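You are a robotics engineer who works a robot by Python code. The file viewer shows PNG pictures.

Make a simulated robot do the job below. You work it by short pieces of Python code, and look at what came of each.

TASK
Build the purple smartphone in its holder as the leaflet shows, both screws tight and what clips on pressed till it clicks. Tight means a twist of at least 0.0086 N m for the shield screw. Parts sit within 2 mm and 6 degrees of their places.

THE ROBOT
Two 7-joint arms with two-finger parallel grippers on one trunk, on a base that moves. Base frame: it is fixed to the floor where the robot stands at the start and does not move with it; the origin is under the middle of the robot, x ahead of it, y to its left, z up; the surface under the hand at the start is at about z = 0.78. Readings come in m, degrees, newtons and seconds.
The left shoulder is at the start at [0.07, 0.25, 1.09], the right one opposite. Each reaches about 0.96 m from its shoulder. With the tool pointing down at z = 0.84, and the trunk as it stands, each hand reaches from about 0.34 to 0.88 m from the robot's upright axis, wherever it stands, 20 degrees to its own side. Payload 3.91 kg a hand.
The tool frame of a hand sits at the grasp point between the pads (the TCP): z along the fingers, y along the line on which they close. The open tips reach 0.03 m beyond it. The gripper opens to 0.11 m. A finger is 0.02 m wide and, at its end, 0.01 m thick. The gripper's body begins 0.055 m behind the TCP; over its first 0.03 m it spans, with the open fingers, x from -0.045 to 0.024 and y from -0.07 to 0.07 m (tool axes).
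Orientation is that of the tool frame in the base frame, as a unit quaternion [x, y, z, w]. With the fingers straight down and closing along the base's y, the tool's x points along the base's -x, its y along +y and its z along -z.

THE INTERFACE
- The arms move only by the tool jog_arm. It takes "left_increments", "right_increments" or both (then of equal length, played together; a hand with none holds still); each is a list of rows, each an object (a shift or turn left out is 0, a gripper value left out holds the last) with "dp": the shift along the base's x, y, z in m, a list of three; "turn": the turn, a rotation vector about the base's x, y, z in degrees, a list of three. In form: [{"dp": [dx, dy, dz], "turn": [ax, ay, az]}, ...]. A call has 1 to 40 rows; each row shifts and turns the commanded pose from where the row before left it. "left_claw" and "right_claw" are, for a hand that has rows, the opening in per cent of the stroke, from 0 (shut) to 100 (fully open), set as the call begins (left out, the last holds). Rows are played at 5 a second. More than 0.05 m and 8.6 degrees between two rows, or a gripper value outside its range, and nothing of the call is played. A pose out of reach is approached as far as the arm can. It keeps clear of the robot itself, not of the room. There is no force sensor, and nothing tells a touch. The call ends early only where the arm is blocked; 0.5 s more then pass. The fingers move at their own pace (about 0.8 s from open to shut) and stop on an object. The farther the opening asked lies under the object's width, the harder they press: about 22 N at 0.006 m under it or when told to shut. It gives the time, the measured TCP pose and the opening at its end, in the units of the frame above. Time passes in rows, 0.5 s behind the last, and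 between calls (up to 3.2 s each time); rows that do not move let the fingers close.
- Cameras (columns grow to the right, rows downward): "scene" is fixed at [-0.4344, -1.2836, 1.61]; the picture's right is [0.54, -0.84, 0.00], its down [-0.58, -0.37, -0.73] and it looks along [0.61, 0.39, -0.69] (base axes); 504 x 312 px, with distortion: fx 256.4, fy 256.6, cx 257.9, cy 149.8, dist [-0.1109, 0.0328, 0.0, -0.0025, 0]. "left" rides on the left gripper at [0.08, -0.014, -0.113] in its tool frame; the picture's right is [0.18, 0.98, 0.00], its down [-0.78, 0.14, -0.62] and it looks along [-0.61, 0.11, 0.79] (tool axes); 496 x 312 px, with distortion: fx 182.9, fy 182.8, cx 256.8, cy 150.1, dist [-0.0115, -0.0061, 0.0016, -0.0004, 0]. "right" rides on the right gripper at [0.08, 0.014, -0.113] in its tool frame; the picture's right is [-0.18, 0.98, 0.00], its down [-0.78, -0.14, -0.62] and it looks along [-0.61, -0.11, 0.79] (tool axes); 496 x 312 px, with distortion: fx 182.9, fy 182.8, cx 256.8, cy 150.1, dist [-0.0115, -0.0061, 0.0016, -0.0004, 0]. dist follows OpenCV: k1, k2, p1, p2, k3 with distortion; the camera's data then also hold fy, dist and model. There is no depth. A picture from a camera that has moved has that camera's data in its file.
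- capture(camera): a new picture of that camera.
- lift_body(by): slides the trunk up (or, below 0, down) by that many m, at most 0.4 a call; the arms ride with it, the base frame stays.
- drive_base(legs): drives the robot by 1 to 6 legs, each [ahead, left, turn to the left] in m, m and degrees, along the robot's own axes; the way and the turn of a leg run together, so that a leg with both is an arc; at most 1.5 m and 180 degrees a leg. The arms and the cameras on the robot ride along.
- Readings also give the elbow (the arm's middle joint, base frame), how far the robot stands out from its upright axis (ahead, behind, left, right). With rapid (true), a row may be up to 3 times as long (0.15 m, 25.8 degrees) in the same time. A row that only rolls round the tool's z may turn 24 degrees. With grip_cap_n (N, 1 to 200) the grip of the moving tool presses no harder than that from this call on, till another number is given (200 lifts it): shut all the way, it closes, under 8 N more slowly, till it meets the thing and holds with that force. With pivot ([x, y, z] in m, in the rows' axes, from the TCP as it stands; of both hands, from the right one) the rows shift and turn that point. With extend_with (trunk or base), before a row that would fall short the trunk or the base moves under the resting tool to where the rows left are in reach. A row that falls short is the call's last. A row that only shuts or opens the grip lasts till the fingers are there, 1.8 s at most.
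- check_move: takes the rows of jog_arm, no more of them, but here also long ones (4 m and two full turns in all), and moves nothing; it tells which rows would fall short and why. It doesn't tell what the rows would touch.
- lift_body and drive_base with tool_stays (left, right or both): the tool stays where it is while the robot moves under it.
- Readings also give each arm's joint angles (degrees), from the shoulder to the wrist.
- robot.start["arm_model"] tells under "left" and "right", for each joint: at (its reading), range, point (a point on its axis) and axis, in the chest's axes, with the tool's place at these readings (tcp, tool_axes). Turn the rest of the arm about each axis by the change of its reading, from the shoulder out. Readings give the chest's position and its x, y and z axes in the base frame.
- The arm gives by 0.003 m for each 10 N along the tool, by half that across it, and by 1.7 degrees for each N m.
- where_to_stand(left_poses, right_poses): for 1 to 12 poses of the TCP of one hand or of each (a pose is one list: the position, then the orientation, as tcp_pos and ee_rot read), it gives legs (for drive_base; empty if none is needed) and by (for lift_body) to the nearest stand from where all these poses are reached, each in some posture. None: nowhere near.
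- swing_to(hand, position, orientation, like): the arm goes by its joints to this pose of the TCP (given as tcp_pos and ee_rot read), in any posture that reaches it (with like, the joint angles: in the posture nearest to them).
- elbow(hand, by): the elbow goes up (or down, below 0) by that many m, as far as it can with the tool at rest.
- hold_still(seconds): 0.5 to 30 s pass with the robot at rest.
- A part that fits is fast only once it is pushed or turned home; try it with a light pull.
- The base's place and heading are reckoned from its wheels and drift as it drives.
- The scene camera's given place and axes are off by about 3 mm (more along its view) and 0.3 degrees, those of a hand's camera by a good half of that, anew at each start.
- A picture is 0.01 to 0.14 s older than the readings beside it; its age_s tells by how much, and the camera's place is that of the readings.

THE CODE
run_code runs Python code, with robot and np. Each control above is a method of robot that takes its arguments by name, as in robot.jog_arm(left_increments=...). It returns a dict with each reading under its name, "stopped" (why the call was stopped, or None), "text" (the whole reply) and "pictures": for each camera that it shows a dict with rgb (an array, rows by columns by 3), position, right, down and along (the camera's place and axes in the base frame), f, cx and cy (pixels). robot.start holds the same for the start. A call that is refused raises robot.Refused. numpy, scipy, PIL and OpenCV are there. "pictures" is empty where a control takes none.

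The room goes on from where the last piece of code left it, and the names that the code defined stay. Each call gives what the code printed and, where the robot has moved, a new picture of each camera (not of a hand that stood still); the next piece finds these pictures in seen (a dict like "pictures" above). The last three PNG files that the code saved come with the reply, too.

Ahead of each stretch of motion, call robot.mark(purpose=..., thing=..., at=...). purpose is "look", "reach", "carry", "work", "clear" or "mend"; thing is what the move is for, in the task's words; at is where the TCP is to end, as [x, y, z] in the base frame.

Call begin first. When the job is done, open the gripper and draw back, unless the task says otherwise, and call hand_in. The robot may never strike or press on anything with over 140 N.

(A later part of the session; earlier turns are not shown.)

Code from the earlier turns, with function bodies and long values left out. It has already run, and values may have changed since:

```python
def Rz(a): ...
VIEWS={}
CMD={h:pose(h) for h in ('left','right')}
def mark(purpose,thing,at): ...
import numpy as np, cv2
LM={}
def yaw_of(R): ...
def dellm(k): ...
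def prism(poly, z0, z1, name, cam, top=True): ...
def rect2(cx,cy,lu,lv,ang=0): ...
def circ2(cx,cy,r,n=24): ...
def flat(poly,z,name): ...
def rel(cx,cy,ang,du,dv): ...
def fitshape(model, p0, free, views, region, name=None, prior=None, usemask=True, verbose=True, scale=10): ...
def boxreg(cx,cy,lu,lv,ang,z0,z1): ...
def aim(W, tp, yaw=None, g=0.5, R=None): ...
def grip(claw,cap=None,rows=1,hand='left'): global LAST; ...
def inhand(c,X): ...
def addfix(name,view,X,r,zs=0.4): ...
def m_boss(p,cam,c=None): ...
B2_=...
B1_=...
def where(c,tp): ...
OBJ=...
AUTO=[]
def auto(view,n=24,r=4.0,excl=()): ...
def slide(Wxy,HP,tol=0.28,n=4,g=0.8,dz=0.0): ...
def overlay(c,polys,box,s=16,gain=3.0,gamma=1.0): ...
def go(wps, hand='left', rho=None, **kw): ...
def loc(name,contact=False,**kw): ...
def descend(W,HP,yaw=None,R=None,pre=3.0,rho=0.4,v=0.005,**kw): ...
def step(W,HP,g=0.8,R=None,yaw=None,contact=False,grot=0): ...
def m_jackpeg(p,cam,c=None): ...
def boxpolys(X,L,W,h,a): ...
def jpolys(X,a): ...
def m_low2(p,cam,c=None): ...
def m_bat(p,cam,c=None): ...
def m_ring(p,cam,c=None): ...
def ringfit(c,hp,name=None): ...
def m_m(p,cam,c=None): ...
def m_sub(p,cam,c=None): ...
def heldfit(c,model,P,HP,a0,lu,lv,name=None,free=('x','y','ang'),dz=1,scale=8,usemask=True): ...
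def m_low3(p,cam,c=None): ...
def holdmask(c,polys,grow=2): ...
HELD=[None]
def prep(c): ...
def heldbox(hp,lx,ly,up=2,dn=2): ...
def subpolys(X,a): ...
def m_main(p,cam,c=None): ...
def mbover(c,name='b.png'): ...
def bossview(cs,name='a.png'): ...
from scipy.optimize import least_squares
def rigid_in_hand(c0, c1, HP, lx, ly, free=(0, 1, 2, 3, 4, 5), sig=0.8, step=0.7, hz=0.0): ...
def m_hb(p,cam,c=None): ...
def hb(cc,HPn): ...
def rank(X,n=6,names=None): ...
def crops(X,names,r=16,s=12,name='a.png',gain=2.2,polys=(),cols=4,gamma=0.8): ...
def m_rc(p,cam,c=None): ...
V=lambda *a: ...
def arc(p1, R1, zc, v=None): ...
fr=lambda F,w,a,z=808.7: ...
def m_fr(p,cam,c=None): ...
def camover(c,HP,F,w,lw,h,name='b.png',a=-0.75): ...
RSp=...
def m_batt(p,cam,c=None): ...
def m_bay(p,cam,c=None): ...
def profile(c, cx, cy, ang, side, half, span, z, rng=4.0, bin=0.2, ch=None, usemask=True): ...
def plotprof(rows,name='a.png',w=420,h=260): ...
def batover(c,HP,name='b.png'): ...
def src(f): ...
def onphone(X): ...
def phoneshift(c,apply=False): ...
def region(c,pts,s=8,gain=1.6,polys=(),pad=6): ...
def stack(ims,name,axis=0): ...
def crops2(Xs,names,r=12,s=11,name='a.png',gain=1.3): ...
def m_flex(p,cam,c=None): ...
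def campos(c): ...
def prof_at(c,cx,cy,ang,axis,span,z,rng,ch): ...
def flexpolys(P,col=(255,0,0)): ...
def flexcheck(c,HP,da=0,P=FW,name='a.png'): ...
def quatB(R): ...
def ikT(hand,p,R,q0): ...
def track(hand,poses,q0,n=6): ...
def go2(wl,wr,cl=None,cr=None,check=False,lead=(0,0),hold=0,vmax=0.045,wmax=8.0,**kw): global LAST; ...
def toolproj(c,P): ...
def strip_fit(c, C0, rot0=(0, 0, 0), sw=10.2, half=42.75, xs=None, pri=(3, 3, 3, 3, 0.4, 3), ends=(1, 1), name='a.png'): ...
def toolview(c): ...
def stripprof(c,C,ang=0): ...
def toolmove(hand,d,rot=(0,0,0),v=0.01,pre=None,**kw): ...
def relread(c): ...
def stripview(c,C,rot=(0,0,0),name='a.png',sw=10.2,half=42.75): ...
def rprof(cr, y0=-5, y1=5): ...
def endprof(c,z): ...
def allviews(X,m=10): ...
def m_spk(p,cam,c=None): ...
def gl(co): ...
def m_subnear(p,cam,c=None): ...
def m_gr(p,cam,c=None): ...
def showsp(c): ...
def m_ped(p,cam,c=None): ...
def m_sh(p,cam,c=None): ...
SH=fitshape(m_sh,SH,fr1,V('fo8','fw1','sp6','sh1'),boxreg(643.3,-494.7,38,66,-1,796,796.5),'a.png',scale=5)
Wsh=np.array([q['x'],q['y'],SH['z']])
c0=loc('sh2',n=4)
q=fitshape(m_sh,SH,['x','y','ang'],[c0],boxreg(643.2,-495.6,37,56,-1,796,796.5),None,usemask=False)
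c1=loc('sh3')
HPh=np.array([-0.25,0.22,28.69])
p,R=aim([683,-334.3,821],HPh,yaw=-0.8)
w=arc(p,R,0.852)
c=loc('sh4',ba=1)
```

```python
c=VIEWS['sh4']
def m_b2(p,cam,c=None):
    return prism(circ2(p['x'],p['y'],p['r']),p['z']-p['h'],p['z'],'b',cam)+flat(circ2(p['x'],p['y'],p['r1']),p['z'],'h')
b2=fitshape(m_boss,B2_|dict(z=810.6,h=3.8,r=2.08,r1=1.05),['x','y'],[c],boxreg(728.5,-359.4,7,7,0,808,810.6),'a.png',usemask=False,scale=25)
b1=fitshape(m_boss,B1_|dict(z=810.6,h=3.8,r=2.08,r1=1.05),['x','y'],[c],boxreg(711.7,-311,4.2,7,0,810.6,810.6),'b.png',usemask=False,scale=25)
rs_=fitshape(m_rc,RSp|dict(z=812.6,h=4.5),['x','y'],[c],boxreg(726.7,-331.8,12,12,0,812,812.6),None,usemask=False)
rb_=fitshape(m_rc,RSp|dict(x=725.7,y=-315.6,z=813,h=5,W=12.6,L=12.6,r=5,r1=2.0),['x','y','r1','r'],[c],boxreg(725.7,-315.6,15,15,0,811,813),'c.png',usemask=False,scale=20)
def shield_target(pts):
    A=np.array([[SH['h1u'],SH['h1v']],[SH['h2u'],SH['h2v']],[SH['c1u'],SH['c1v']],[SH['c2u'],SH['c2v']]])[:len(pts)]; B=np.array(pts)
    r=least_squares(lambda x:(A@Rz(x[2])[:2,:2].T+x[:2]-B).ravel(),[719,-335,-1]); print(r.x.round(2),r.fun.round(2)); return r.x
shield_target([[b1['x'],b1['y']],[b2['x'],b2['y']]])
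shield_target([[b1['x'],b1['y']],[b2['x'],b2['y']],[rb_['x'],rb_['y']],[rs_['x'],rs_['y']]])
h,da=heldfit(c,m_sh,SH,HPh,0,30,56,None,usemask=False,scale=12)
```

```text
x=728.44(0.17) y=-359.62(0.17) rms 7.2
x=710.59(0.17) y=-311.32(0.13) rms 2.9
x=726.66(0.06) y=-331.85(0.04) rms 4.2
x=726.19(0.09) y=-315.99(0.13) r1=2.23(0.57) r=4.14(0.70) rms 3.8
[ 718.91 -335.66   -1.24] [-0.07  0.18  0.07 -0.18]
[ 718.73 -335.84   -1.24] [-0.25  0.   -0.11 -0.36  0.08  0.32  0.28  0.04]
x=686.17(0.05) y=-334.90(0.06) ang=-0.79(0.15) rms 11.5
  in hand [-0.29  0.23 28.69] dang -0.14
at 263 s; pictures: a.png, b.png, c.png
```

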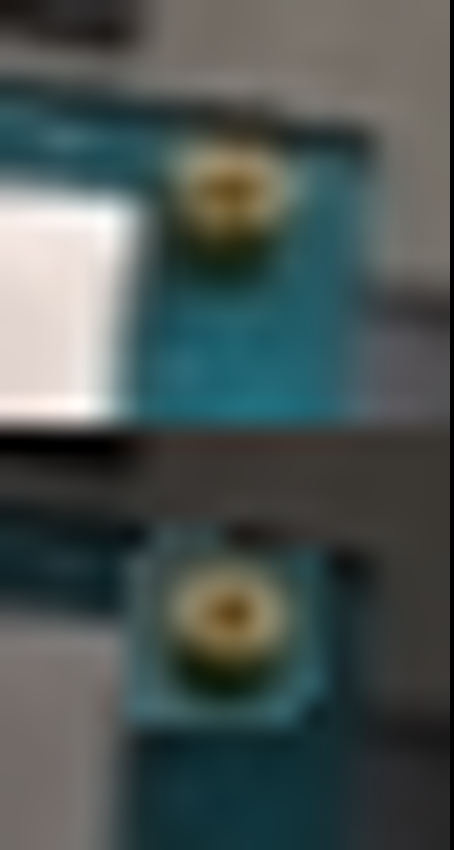

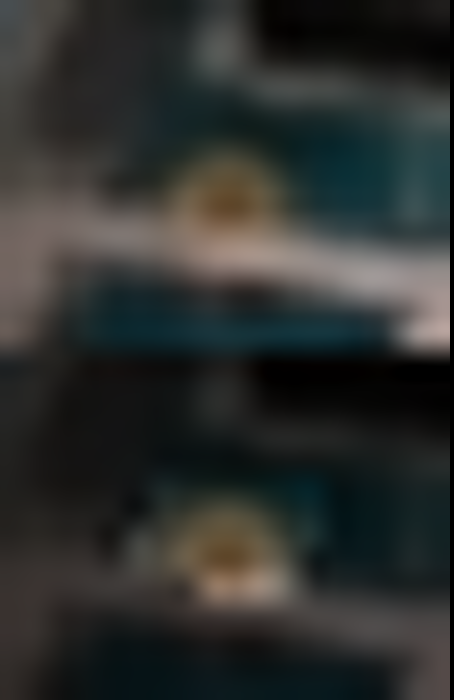

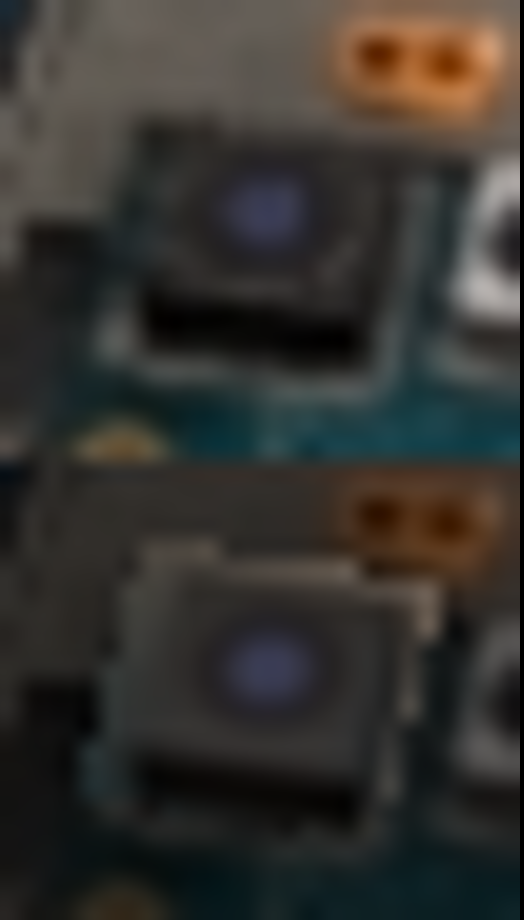

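```python
c=VIEWS['sh4']
OBJ['flex']=[628,700,-350,-319,810.5]
auto('sh4')
for nme,X,r in (('Aprox',[741.6,-320.8,808.95],4.0),('Aear',[741.5,-335.8,808.95],5.0),('Afc',[741.5,-350.3,809.6],3.5)):
    addfix(nme,'sh4',X,r,zs=0.3); LM[nme]['sig']=0.05; AUTO.append(nme); c['obs'].pop(nme,None)
Wt=np.array([718.85,-335.7,811.7]); yawt=-1.1+0.15
p,R=aim(Wt+[0,0,5.0],HPh,yaw=yawt,g=0.7)
p0=CMD['left'][0]
go([(np.r_[p[0]-0.006,p[1],p0[2]-0.001],R,0.012),(p,R,0.004)],rho=0.6,quiet=True)
c=loc('sh5'); print(where(c,HPh)-Wt, yaw_of(c['R'])-0.15)
def shpolys(c,X=None,a=None):
    X=where(c,HPh) if X is None else X; a=yaw_of(c['R'])-0.15 if a is None else a; z=X[2]; o=[]
    for P in (rect2(X[0],X[1],SH['W'],SH['L'],a),rect2(*rel(X[0],X[1],a,SH['c1u'],SH['c1v']),SH['c1w'],SH['c1w'],a),rect2(*rel(X[0],X[1],a,SH['c2u'],SH['c2v']),SH['c2w'],SH['c2w'],a),circ2(*rel(X[0],X[1],a,SH['h1u'],SH['h1v']),1.35),circ2(*rel(X[0],X[1],a,SH['h2u'],SH['h2v']),1.35)): o.append((np.c_[P,np.full(len(P),z)],(255,0,0)))
    o.append((np.c_[rect2(rb_['x'],rb_['y'],12.6,12.6,-1),np.full(4,813)],(0,255,0))); o.append((np.c_[rect2(rs_['x'],rs_['y'],9.6,9.6,-1),np.full(4,812.6)],(0,255,0)))
    for b in (b1,b2): o.append((np.c_[circ2(b['x'],b['y'],1.0),np.full(24,810.6)],(0,255,255)))
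    return o
def showsh(c,**k):
    pts=[[698,-370,810],[698,-300,810],[748,-370,810],[748,-300,810]]
    stack([region(c,pts,s=14,gain=1.8,polys=shpolys(c,**k),pad=3),region(c,pts,s=14,gain=1.8,pad=3)],'a.png')
showsh(c)
```

```text
auto {'batt': 5, 'flex': 5, 'phone': 10, 'spk': 4}
pose [ 718.84 -335.06  845.81] sd [0.08 0.11 0.25] n 10 rms px 0.14 d_read [-0.07  0.41 -0.07  0.    0.01  0.06] bad []
  act-cmd [0.21 0.9  0.42] deg [-0.02 -0.16 -0.21] yaw -1.07 tool z [ 0.0018  0.0011 -1.    ] TIP [ 718.89 -335.02  815.81]
  off-mean [1.11 0.41 0.22]
[0.29132547 0.88949886 5.41919984] -1.2202873587138054
at 264 s; pictures: scene, left, a.png
```

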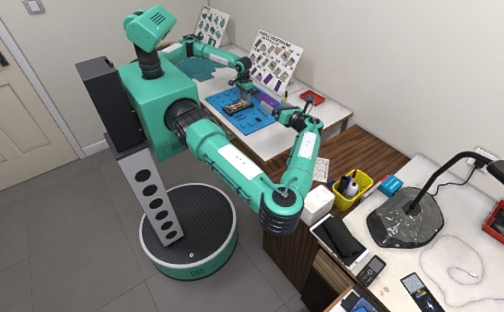

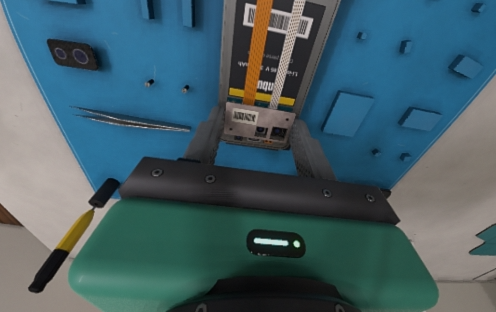

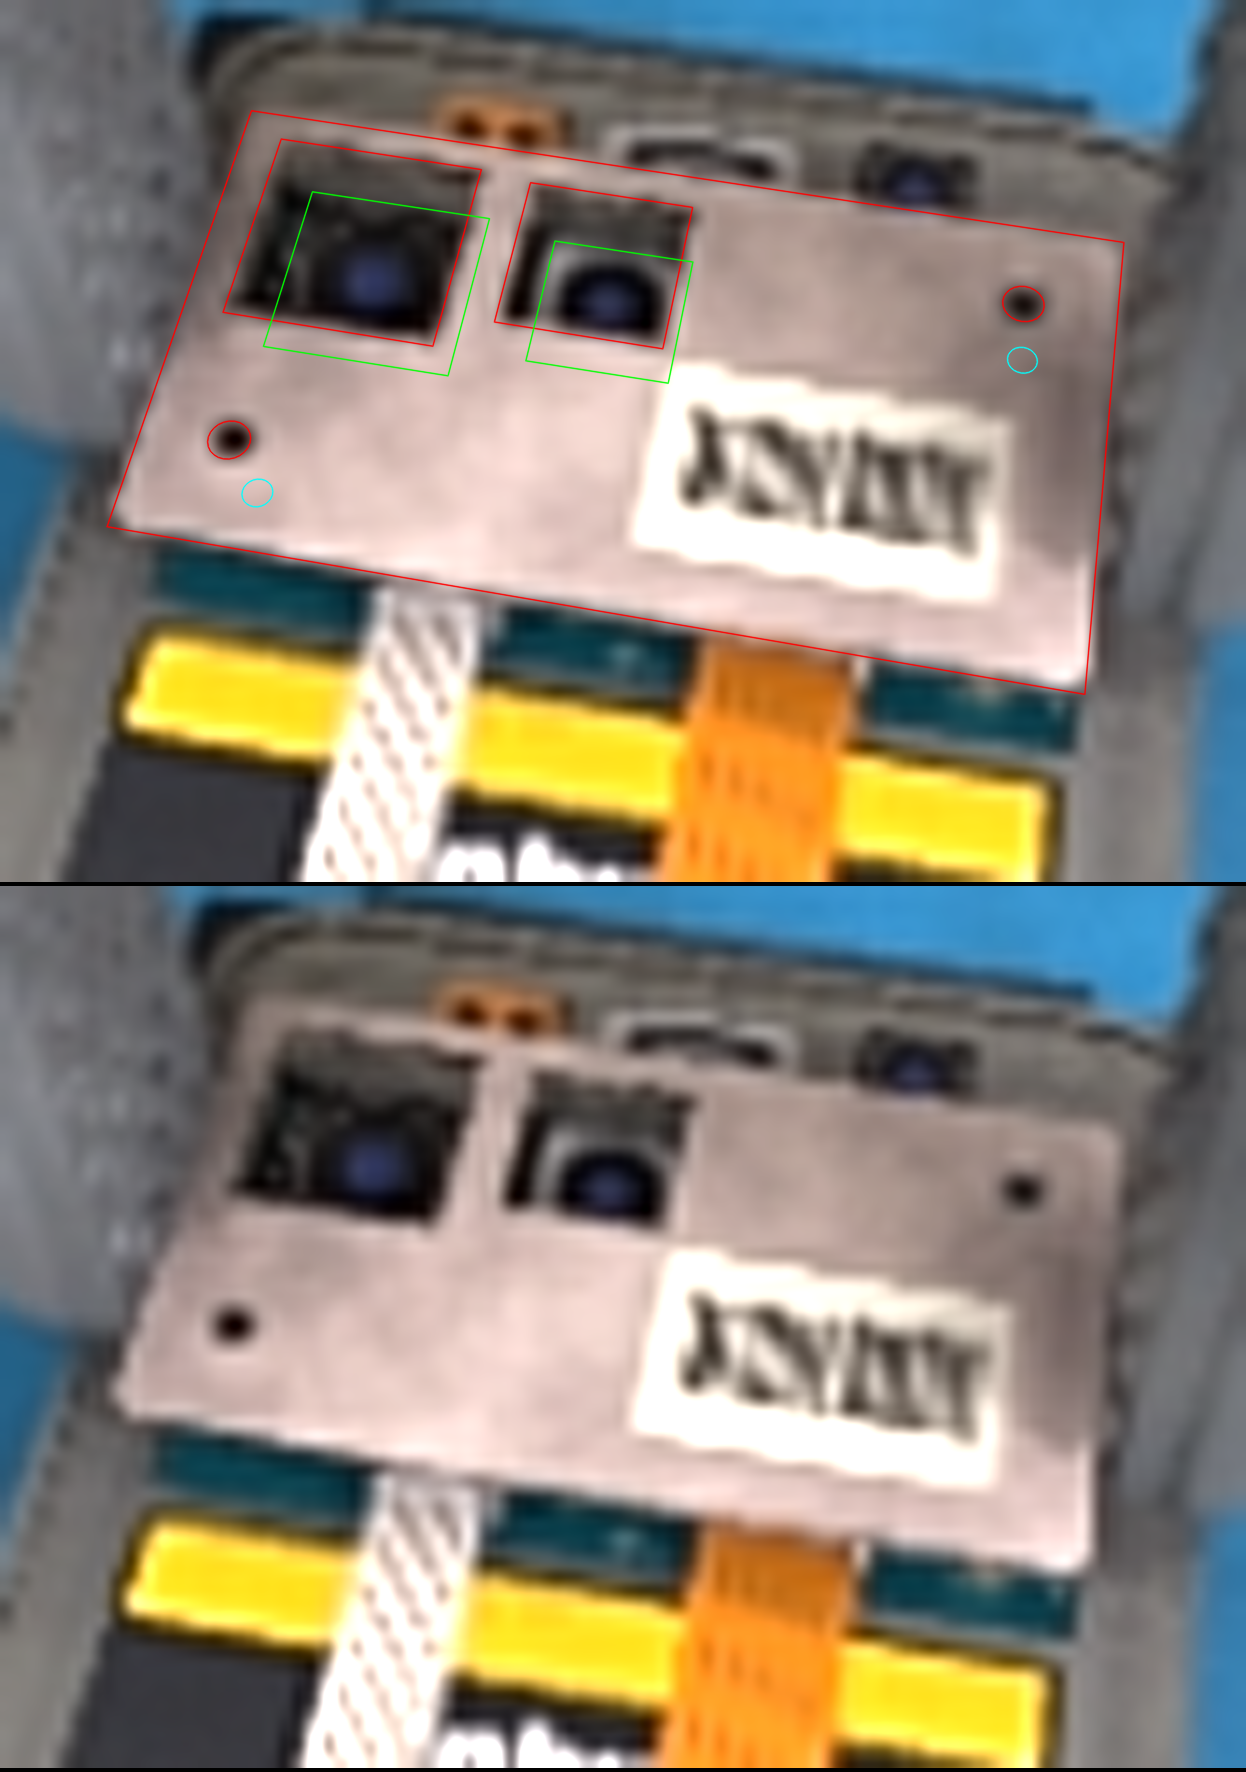

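```python
auto('sh5')
c=step(Wt+[0,0,2.9],HPh,g=0.85); print(yaw_of(c['R'])-0.15)
```

```text
auto {'batt': 5, 'flex': 5, 'deco': 5, 'phone': 1}
pose [ 718.37 -336.14  843.55] sd [0.07 0.08 0.15] n 22 rms px 0.11 d_read [-1.58  0.97  0.69 -0.07  0.03  0.01] bad []
  act-cmd [-0.22 -0.33  0.26] deg [-0.05 -0.09 -0.03] yaw -1.10 tool z [ 0.0034  0.0002 -1.    ] TIP [ 718.47 -336.14  813.55]
  off-mean [0.68 0.08 0.33]
   -> point [ 718.72 -335.92  814.86] err [-0.13 -0.22  0.26] gap 0.06
-1.249916072215869
at 265 s; pictures: scene
```

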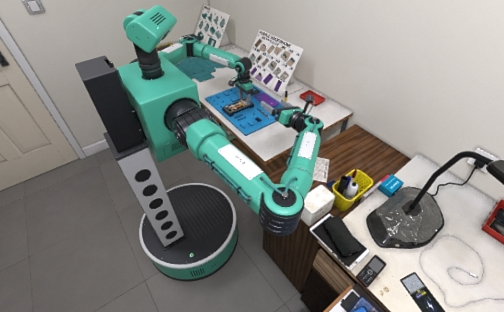

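```python
c=step(Wt+[0,0,0.75],HPh,g=0.6); print(yaw_of(c['R'])-0.15)
h,da=heldfit(c,m_sh,SH,HPh,0,30,56,None,usemask=False,scale=12)
showsh(c)
```

```text
pose [ 717.8  -335.75  841.42] sd [0.07 0.08 0.15] n 22 rms px 0.16 d_read [ 0.26  0.76  0.1  -0.09  0.   -0.03] bad []
  act-cmd [-0.64  0.26  0.28] deg [-0.05  0.03 -0.04] yaw -1.14 tool z [ 0.0029 -0.0007 -1.    ] TIP [ 717.89 -335.77  811.42]
  off-mean [-0.03  0.34  0.59]
   -> point [ 718.14 -335.55  812.73] err [-0.71  0.15  0.28] gap 0.06
-1.2878478214152485
x=718.14(0.05) y=-335.55(0.06) ang=-1.14(0.14) rms 11.3
  in hand [-0.25  0.22 28.69] dang 0.00
at 265 s; pictures: scene, a.png
```

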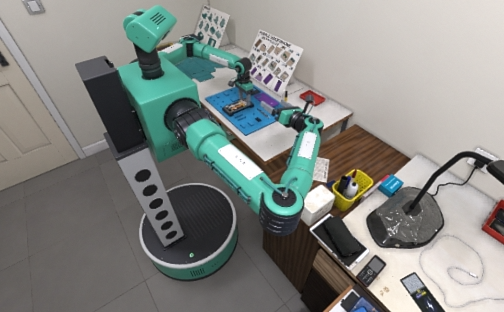

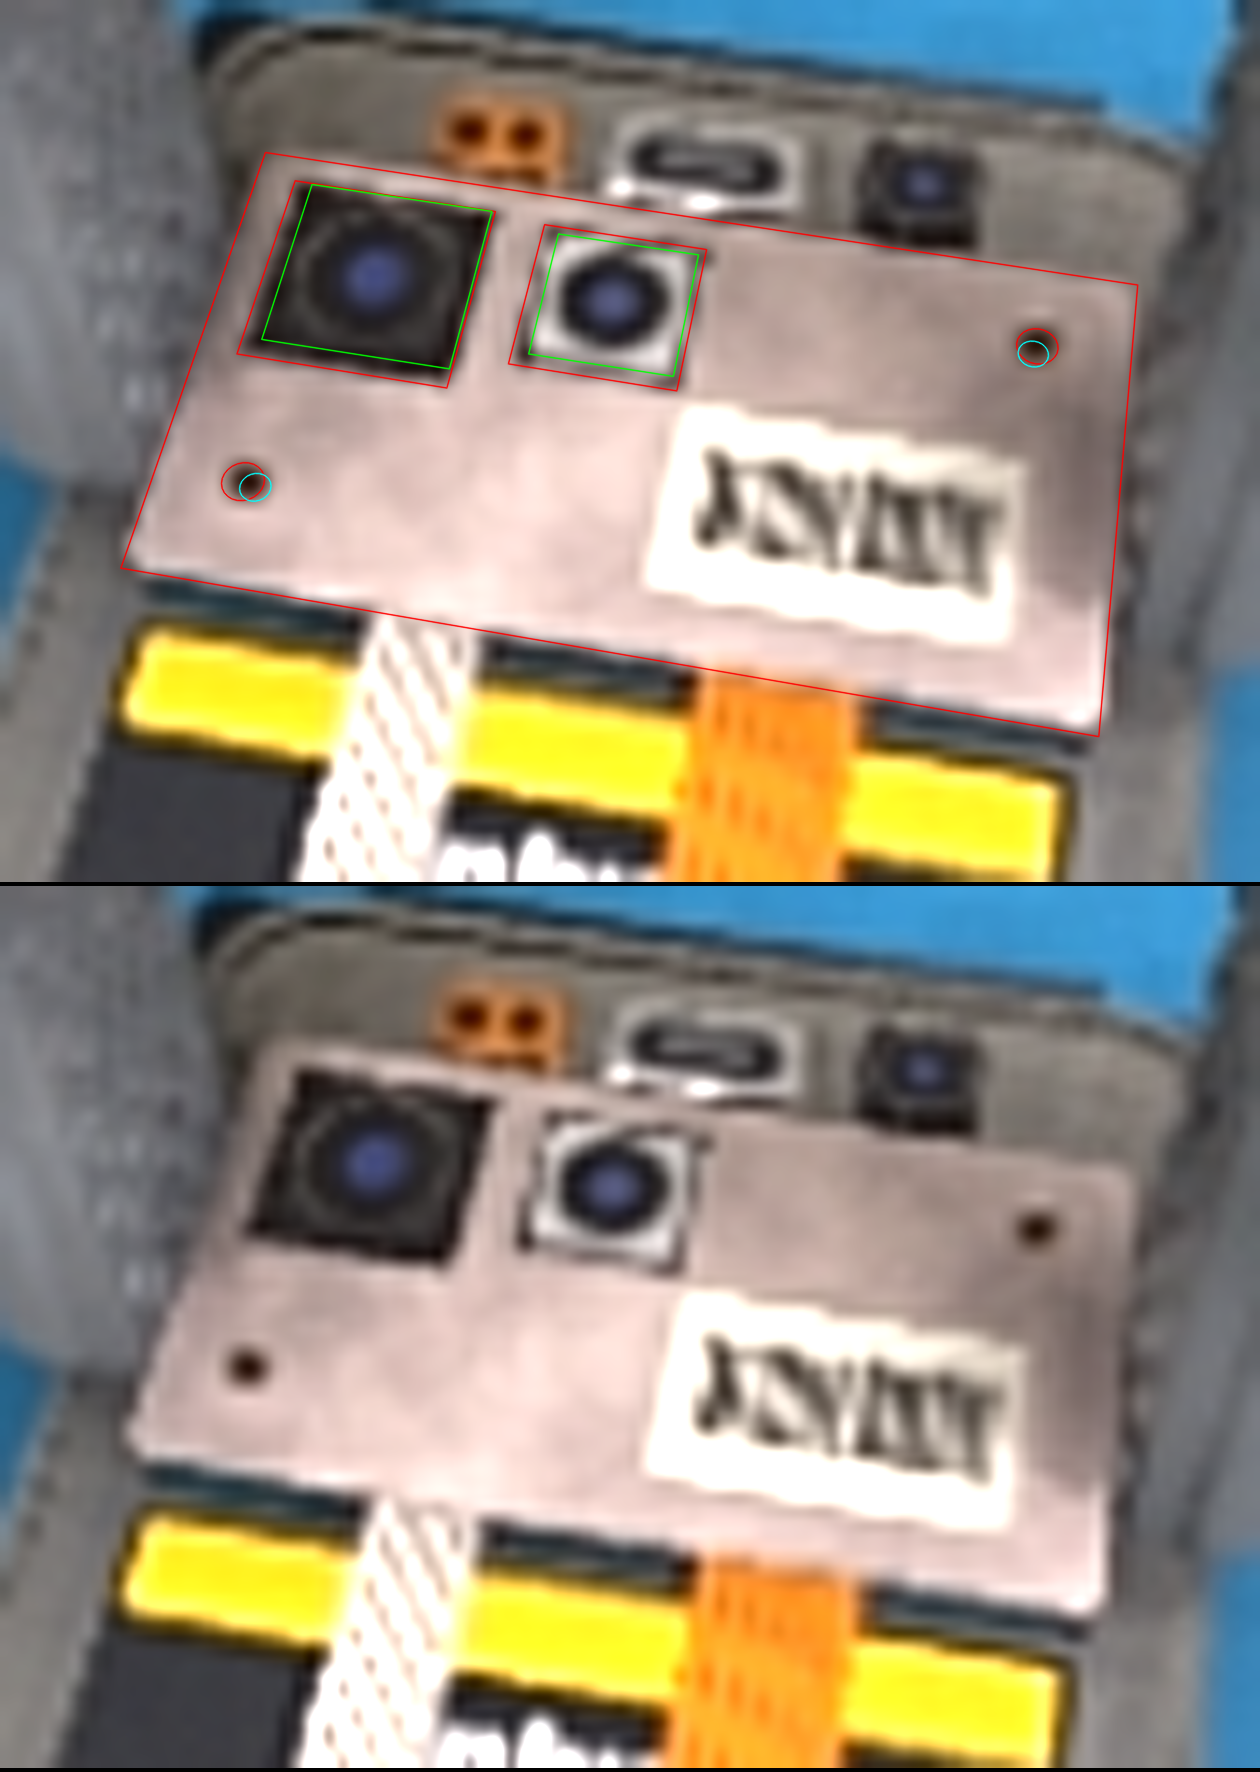

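```python
c=slide(Wt[:2],HPh,tol=0.22,n=1,g=0.85,dz=-0.15); print(yaw_of(c['R'])-0.1)
```

```text
pose [ 718.97 -335.67  840.85] sd [0.07 0.09 0.2 ] n 18 rms px 0.12 d_read [-0.11 -0.2  -0.42 -0.05 -0.01  0.09] bad []
  act-cmd [ 0.56  0.2  -0.42] deg [0.1  0.07 0.15] yaw -0.99 tool z [ 0.0017  0.0011 -1.    ] TIP [ 719.02 -335.64  810.85]
  off-mean [0.51 0.48 0.09]
   -> point [ 719.27 -335.42  812.16] err [0.42 0.28] gap 0.06
-1.0866684120320786
at 266 s; pictures: scene
```

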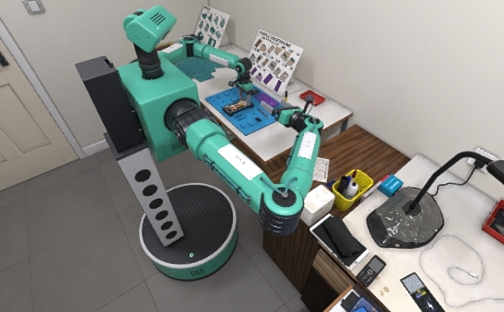

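```python
Wt[:2]=[718.8,-335.75]
c=slide(Wt[:2],HPh,tol=0.22,n=1,g=0.8,dz=0.15); print(yaw_of(c['R'])-0.1)
showsh(c)
```

```text
pose [ 718.18 -336.24  841.14] sd [0.07 0.09 0.2 ] n 20 rms px 0.19 d_read [-0.64  0.1  -0.17 -0.03  0.04  0.04] bad []
  act-cmd [-0.42 -0.31  0.14] deg [ 0.06 -0.07 -0.09] yaw -1.08 tool z [ 0.0028  0.0022 -1.    ] TIP [ 718.26 -336.17  811.14]
  off-mean [-0.11  0.17  0.23]
   -> point [ 718.51 -335.96  812.45] err [-0.29 -0.21] gap 0.06
-1.1797448637861556
at 267 s; pictures: scene, a.png
```

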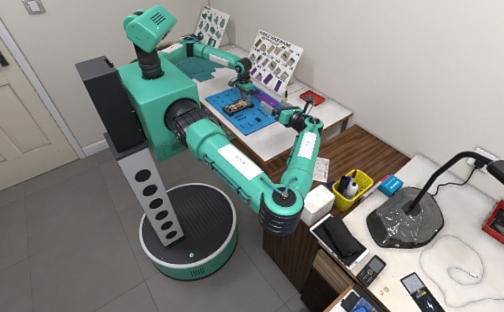

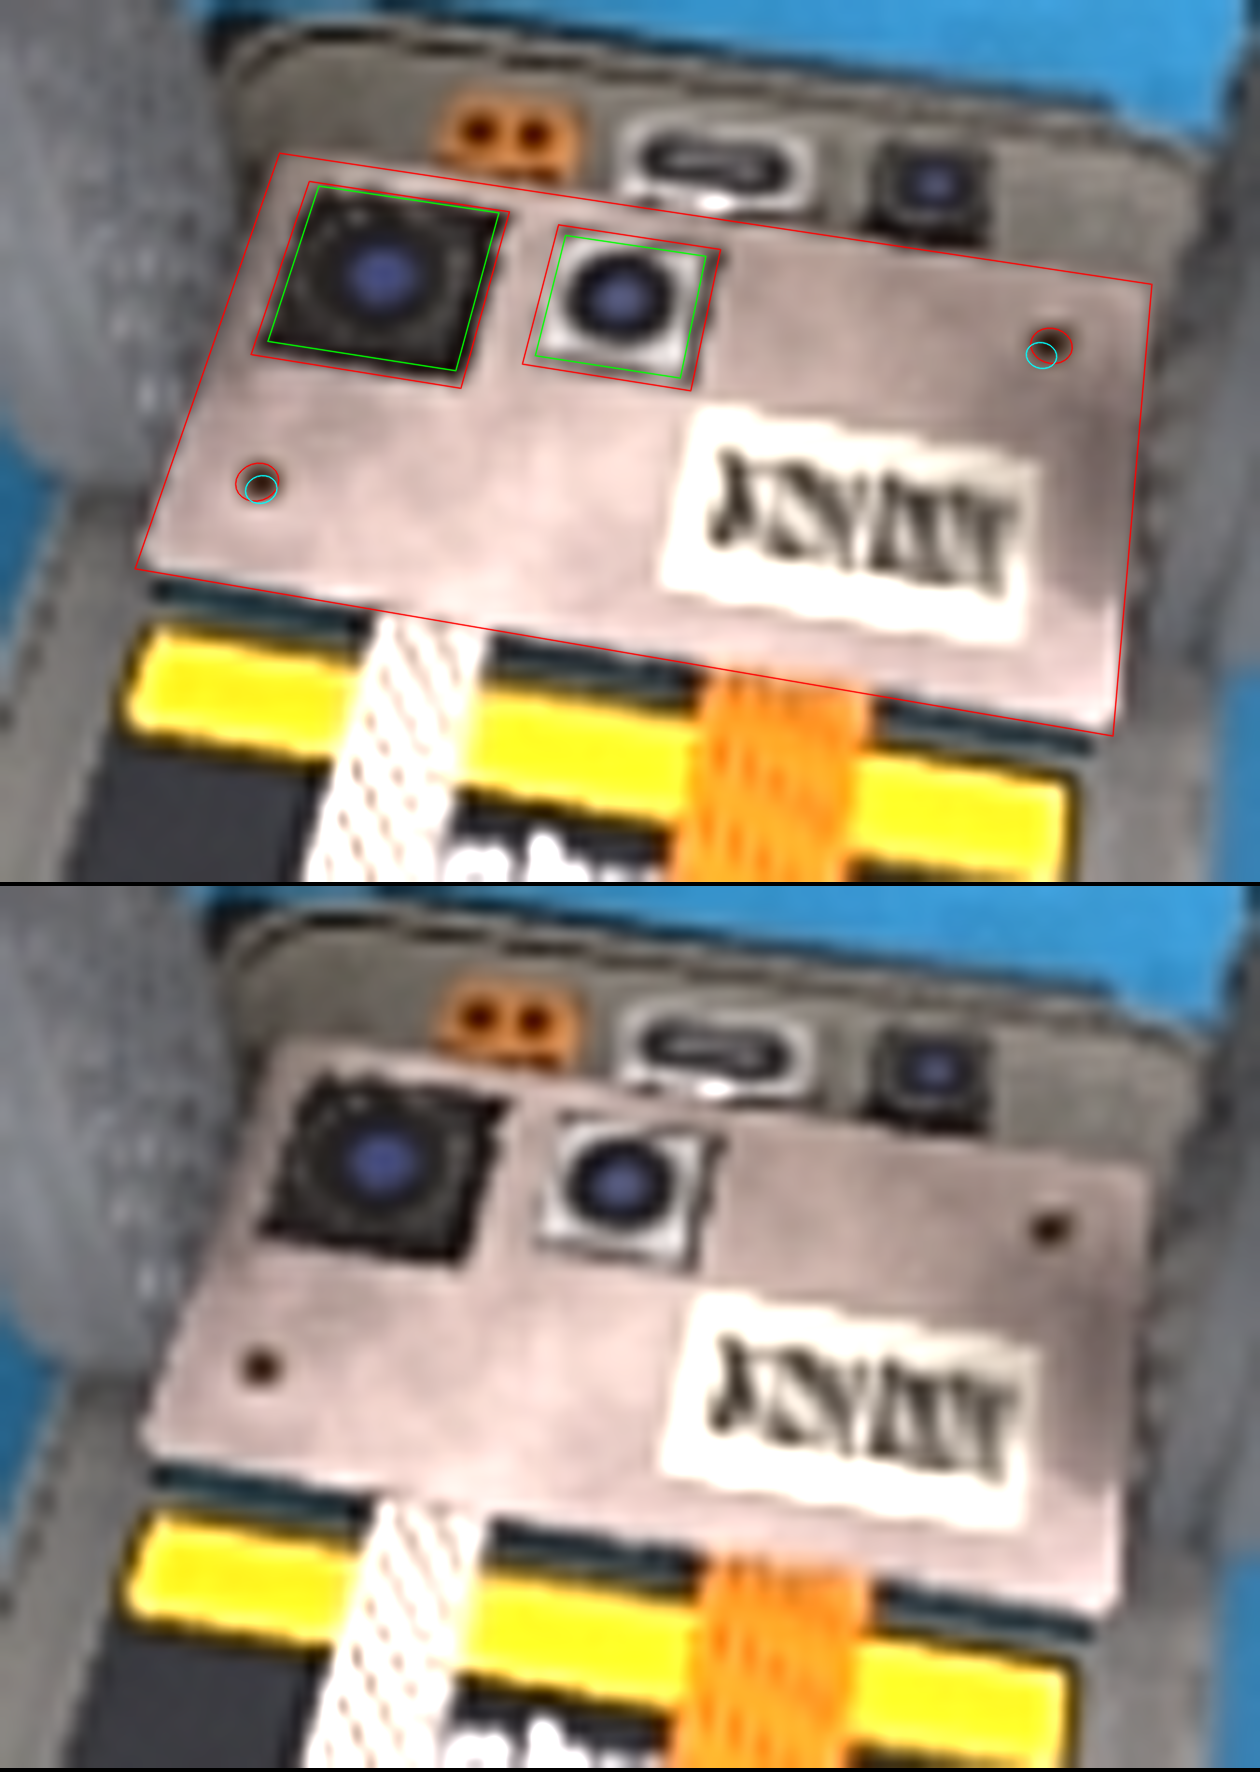

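```python
p,R=CMD['left']
mark('clear','shield',p+[0,0,0.008])
grip(61,200); HELD[0]=None
go([(p+[0,0,0.008],None,0.008)],quiet=True)
c=loc('sh6')
qs=fitshape(m_sh,SH|dict(x=718.5,y=-335.9,z=811.7,ang=-1.1),['x','y','ang'],[c],boxreg(718.5,-335.9,36,56,-1,811.7,811.7),None,usemask=False)
rs2=fitshape(m_rc,rs_|dict(h=1),['x','y'],[c],boxreg(726.7,-331.8,9,9,0,812.6,812.6),None,usemask=False)
showsh(c,X=np.array([qs['x'],qs['y'],811.7]),a=qs['ang'])
```

```text
t=267.1 gap 0.0669 None
pose [ 718.57 -336.56  848.88] sd [0.08 0.1  0.21] n 19 rms px 0.10 d_read [ 0.44  0.95 -0.26  0.02 -0.02  0.01] bad []
  act-cmd [ 0.4  -0.32 -0.26] deg [0.01 0.03 0.01] yaw -1.07 tool z [ 0.0022  0.0023 -1.    ] TIP [ 718.64 -336.49  818.88]
  off-mean [ 0.26 -0.2  -0.04]
x=718.30(0.05) y=-336.18(0.06) ang=-1.09(0.15) rms 12.2
x=726.97(0.03) y=-331.68(0.03) rms 3.2
at 268 s; pictures: scene, left, a.png
```

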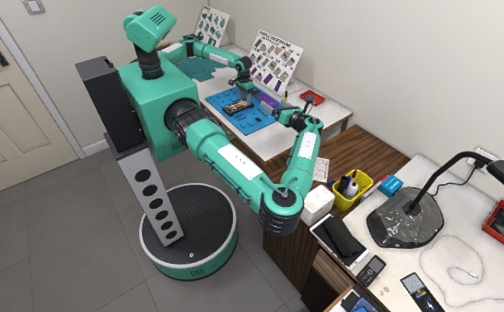

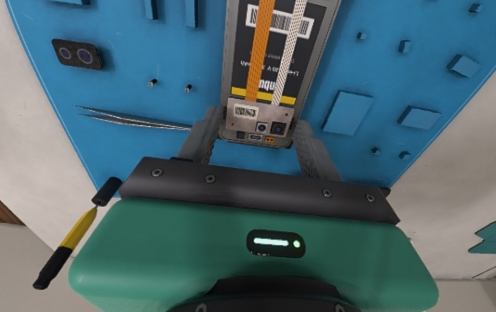

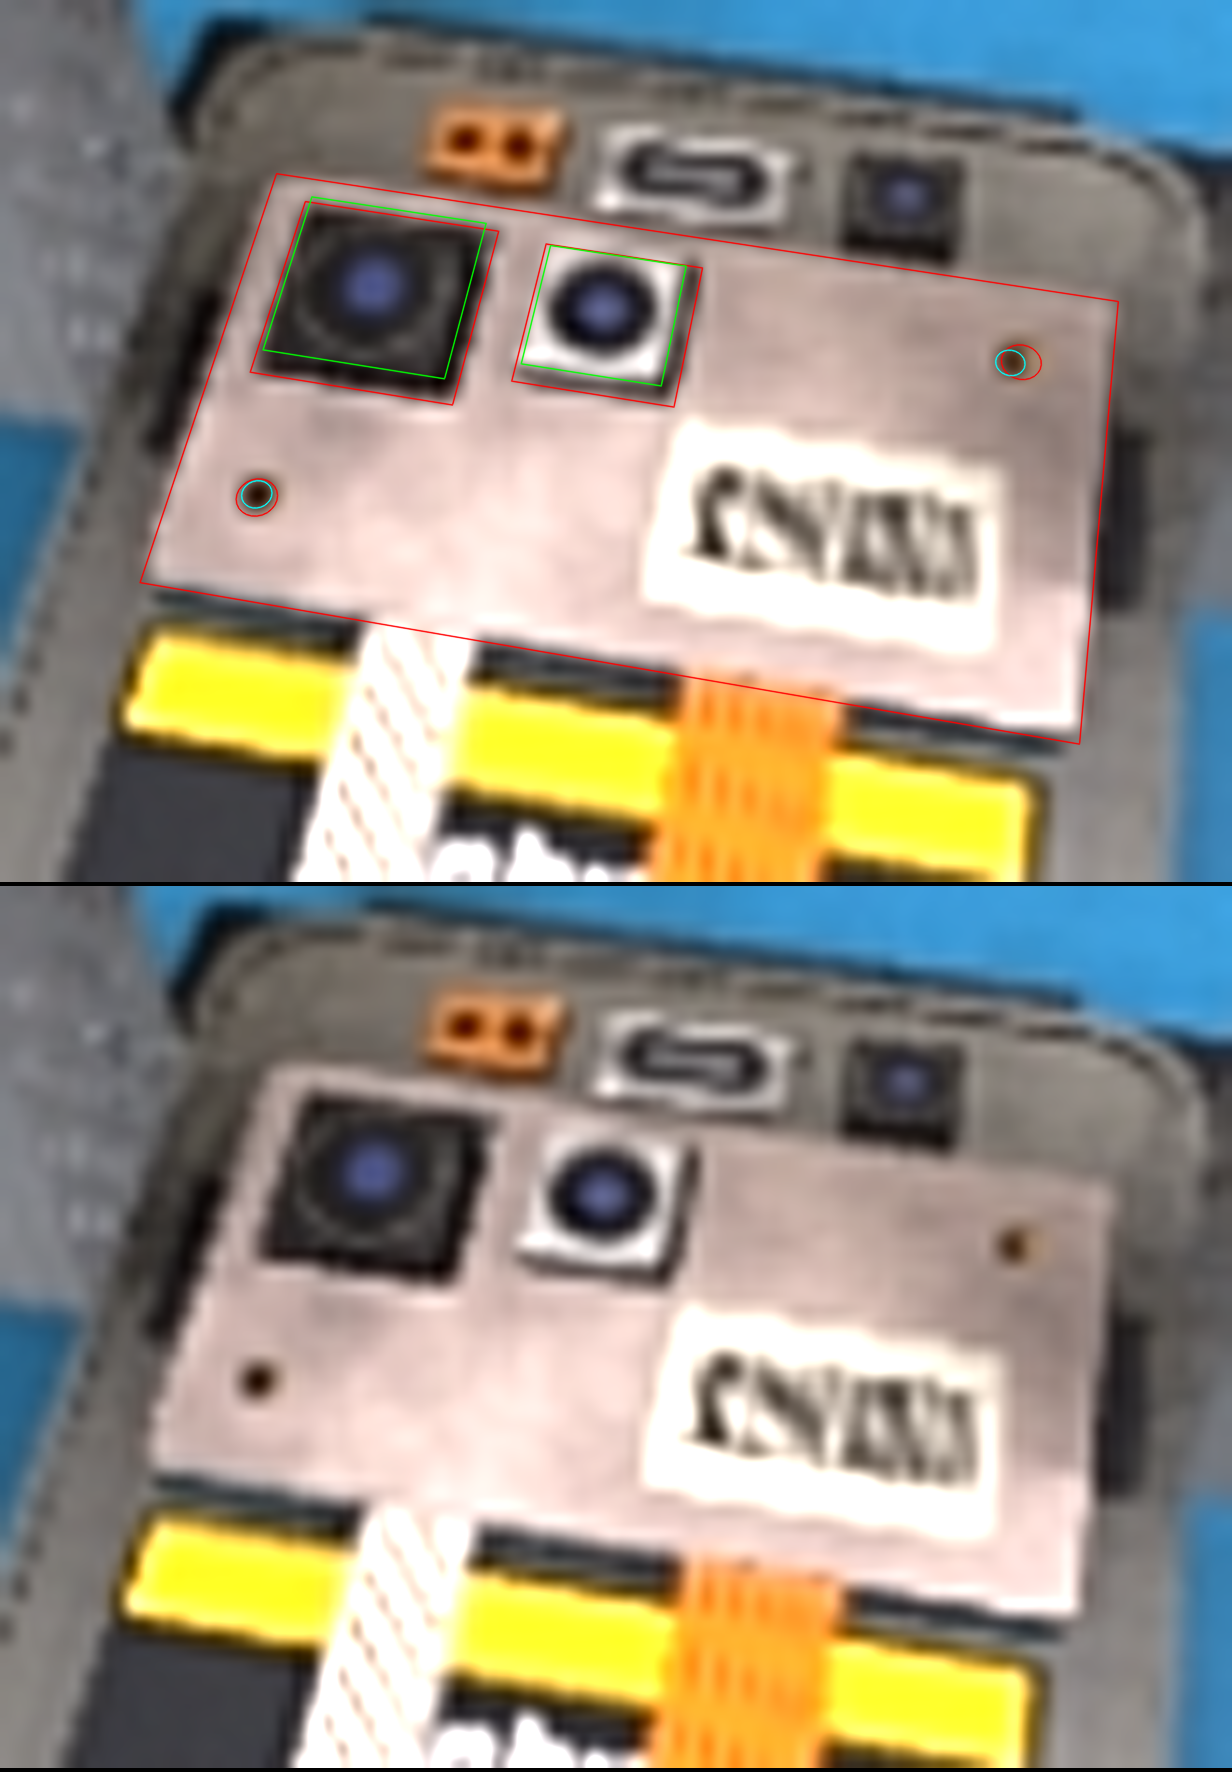

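```python
r1=rank([706.5,-404.8,797],10); r2=rank([706.3,-437.3,797],10); print(r1,r2)
crops([706.5,-404.8,793],['sh4','sh5','sh6',r1[0][1],r1[3][1],r1[6][1],'m2','q1'],r=11,s=20,name='a.png',gain=1.8)
crops([706.3,-437.3,793],['sh4','sh5','sh6',r2[0][1],r2[3][1],r2[6][1],'m2','q1'],r=11,s=20,name='b.png',gain=1.8)
ims=[overlay(VIEWS[k],[],(20,165,140,300),s=7,gain=2.5,gamma=0.8) for k in ('sh5','sh6')]
stack(ims,'c.png',axis=1)
```

```text
[(np.float64(1.5592246074174576), 's_63', 89), (np.float64(1.5481229161303984), 'press_64', 89), (np.float64(1.5247721750388978), 's_62', 89), (np.float64(1.5240918853698158), 'd_61', 89), (np.float64(1.4894018414594021), 'bt4', 89), (np.float64(1.457241142008062), 's_33', 89), (np.float64(1.4570668426407758), 's_39', 89), (np.float64(1.4569028925014138), 's_38', 89), (np.float64(1.4549079516890864), 's_34', 89), (np.float64(1.4546653965565637), 's_32', 89)] [(np.float64(1.3000379405076479), 'p4', 80), (np.float64(1.2966765239843518), 'f2', 41), (np.float64(1.2964232603100607), 'p6', 80), (np.float64(1.2961667754371824), 'f3', 41), (np.float64(1.2912543646427097), 'p3', 80), (np.float64(1.290059234432152), 'p5', 80), (np.float64(1.2863037161594708), 'p2', 80), (np.float64(1.2377596053899473), 's_4', -2), (np.float64(1.236798856842422), 's_6', -2), (np.float64(1.2366631626175706), 's_5', -2)]
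at 268 s; pictures: a.png, b.png, c.png
```

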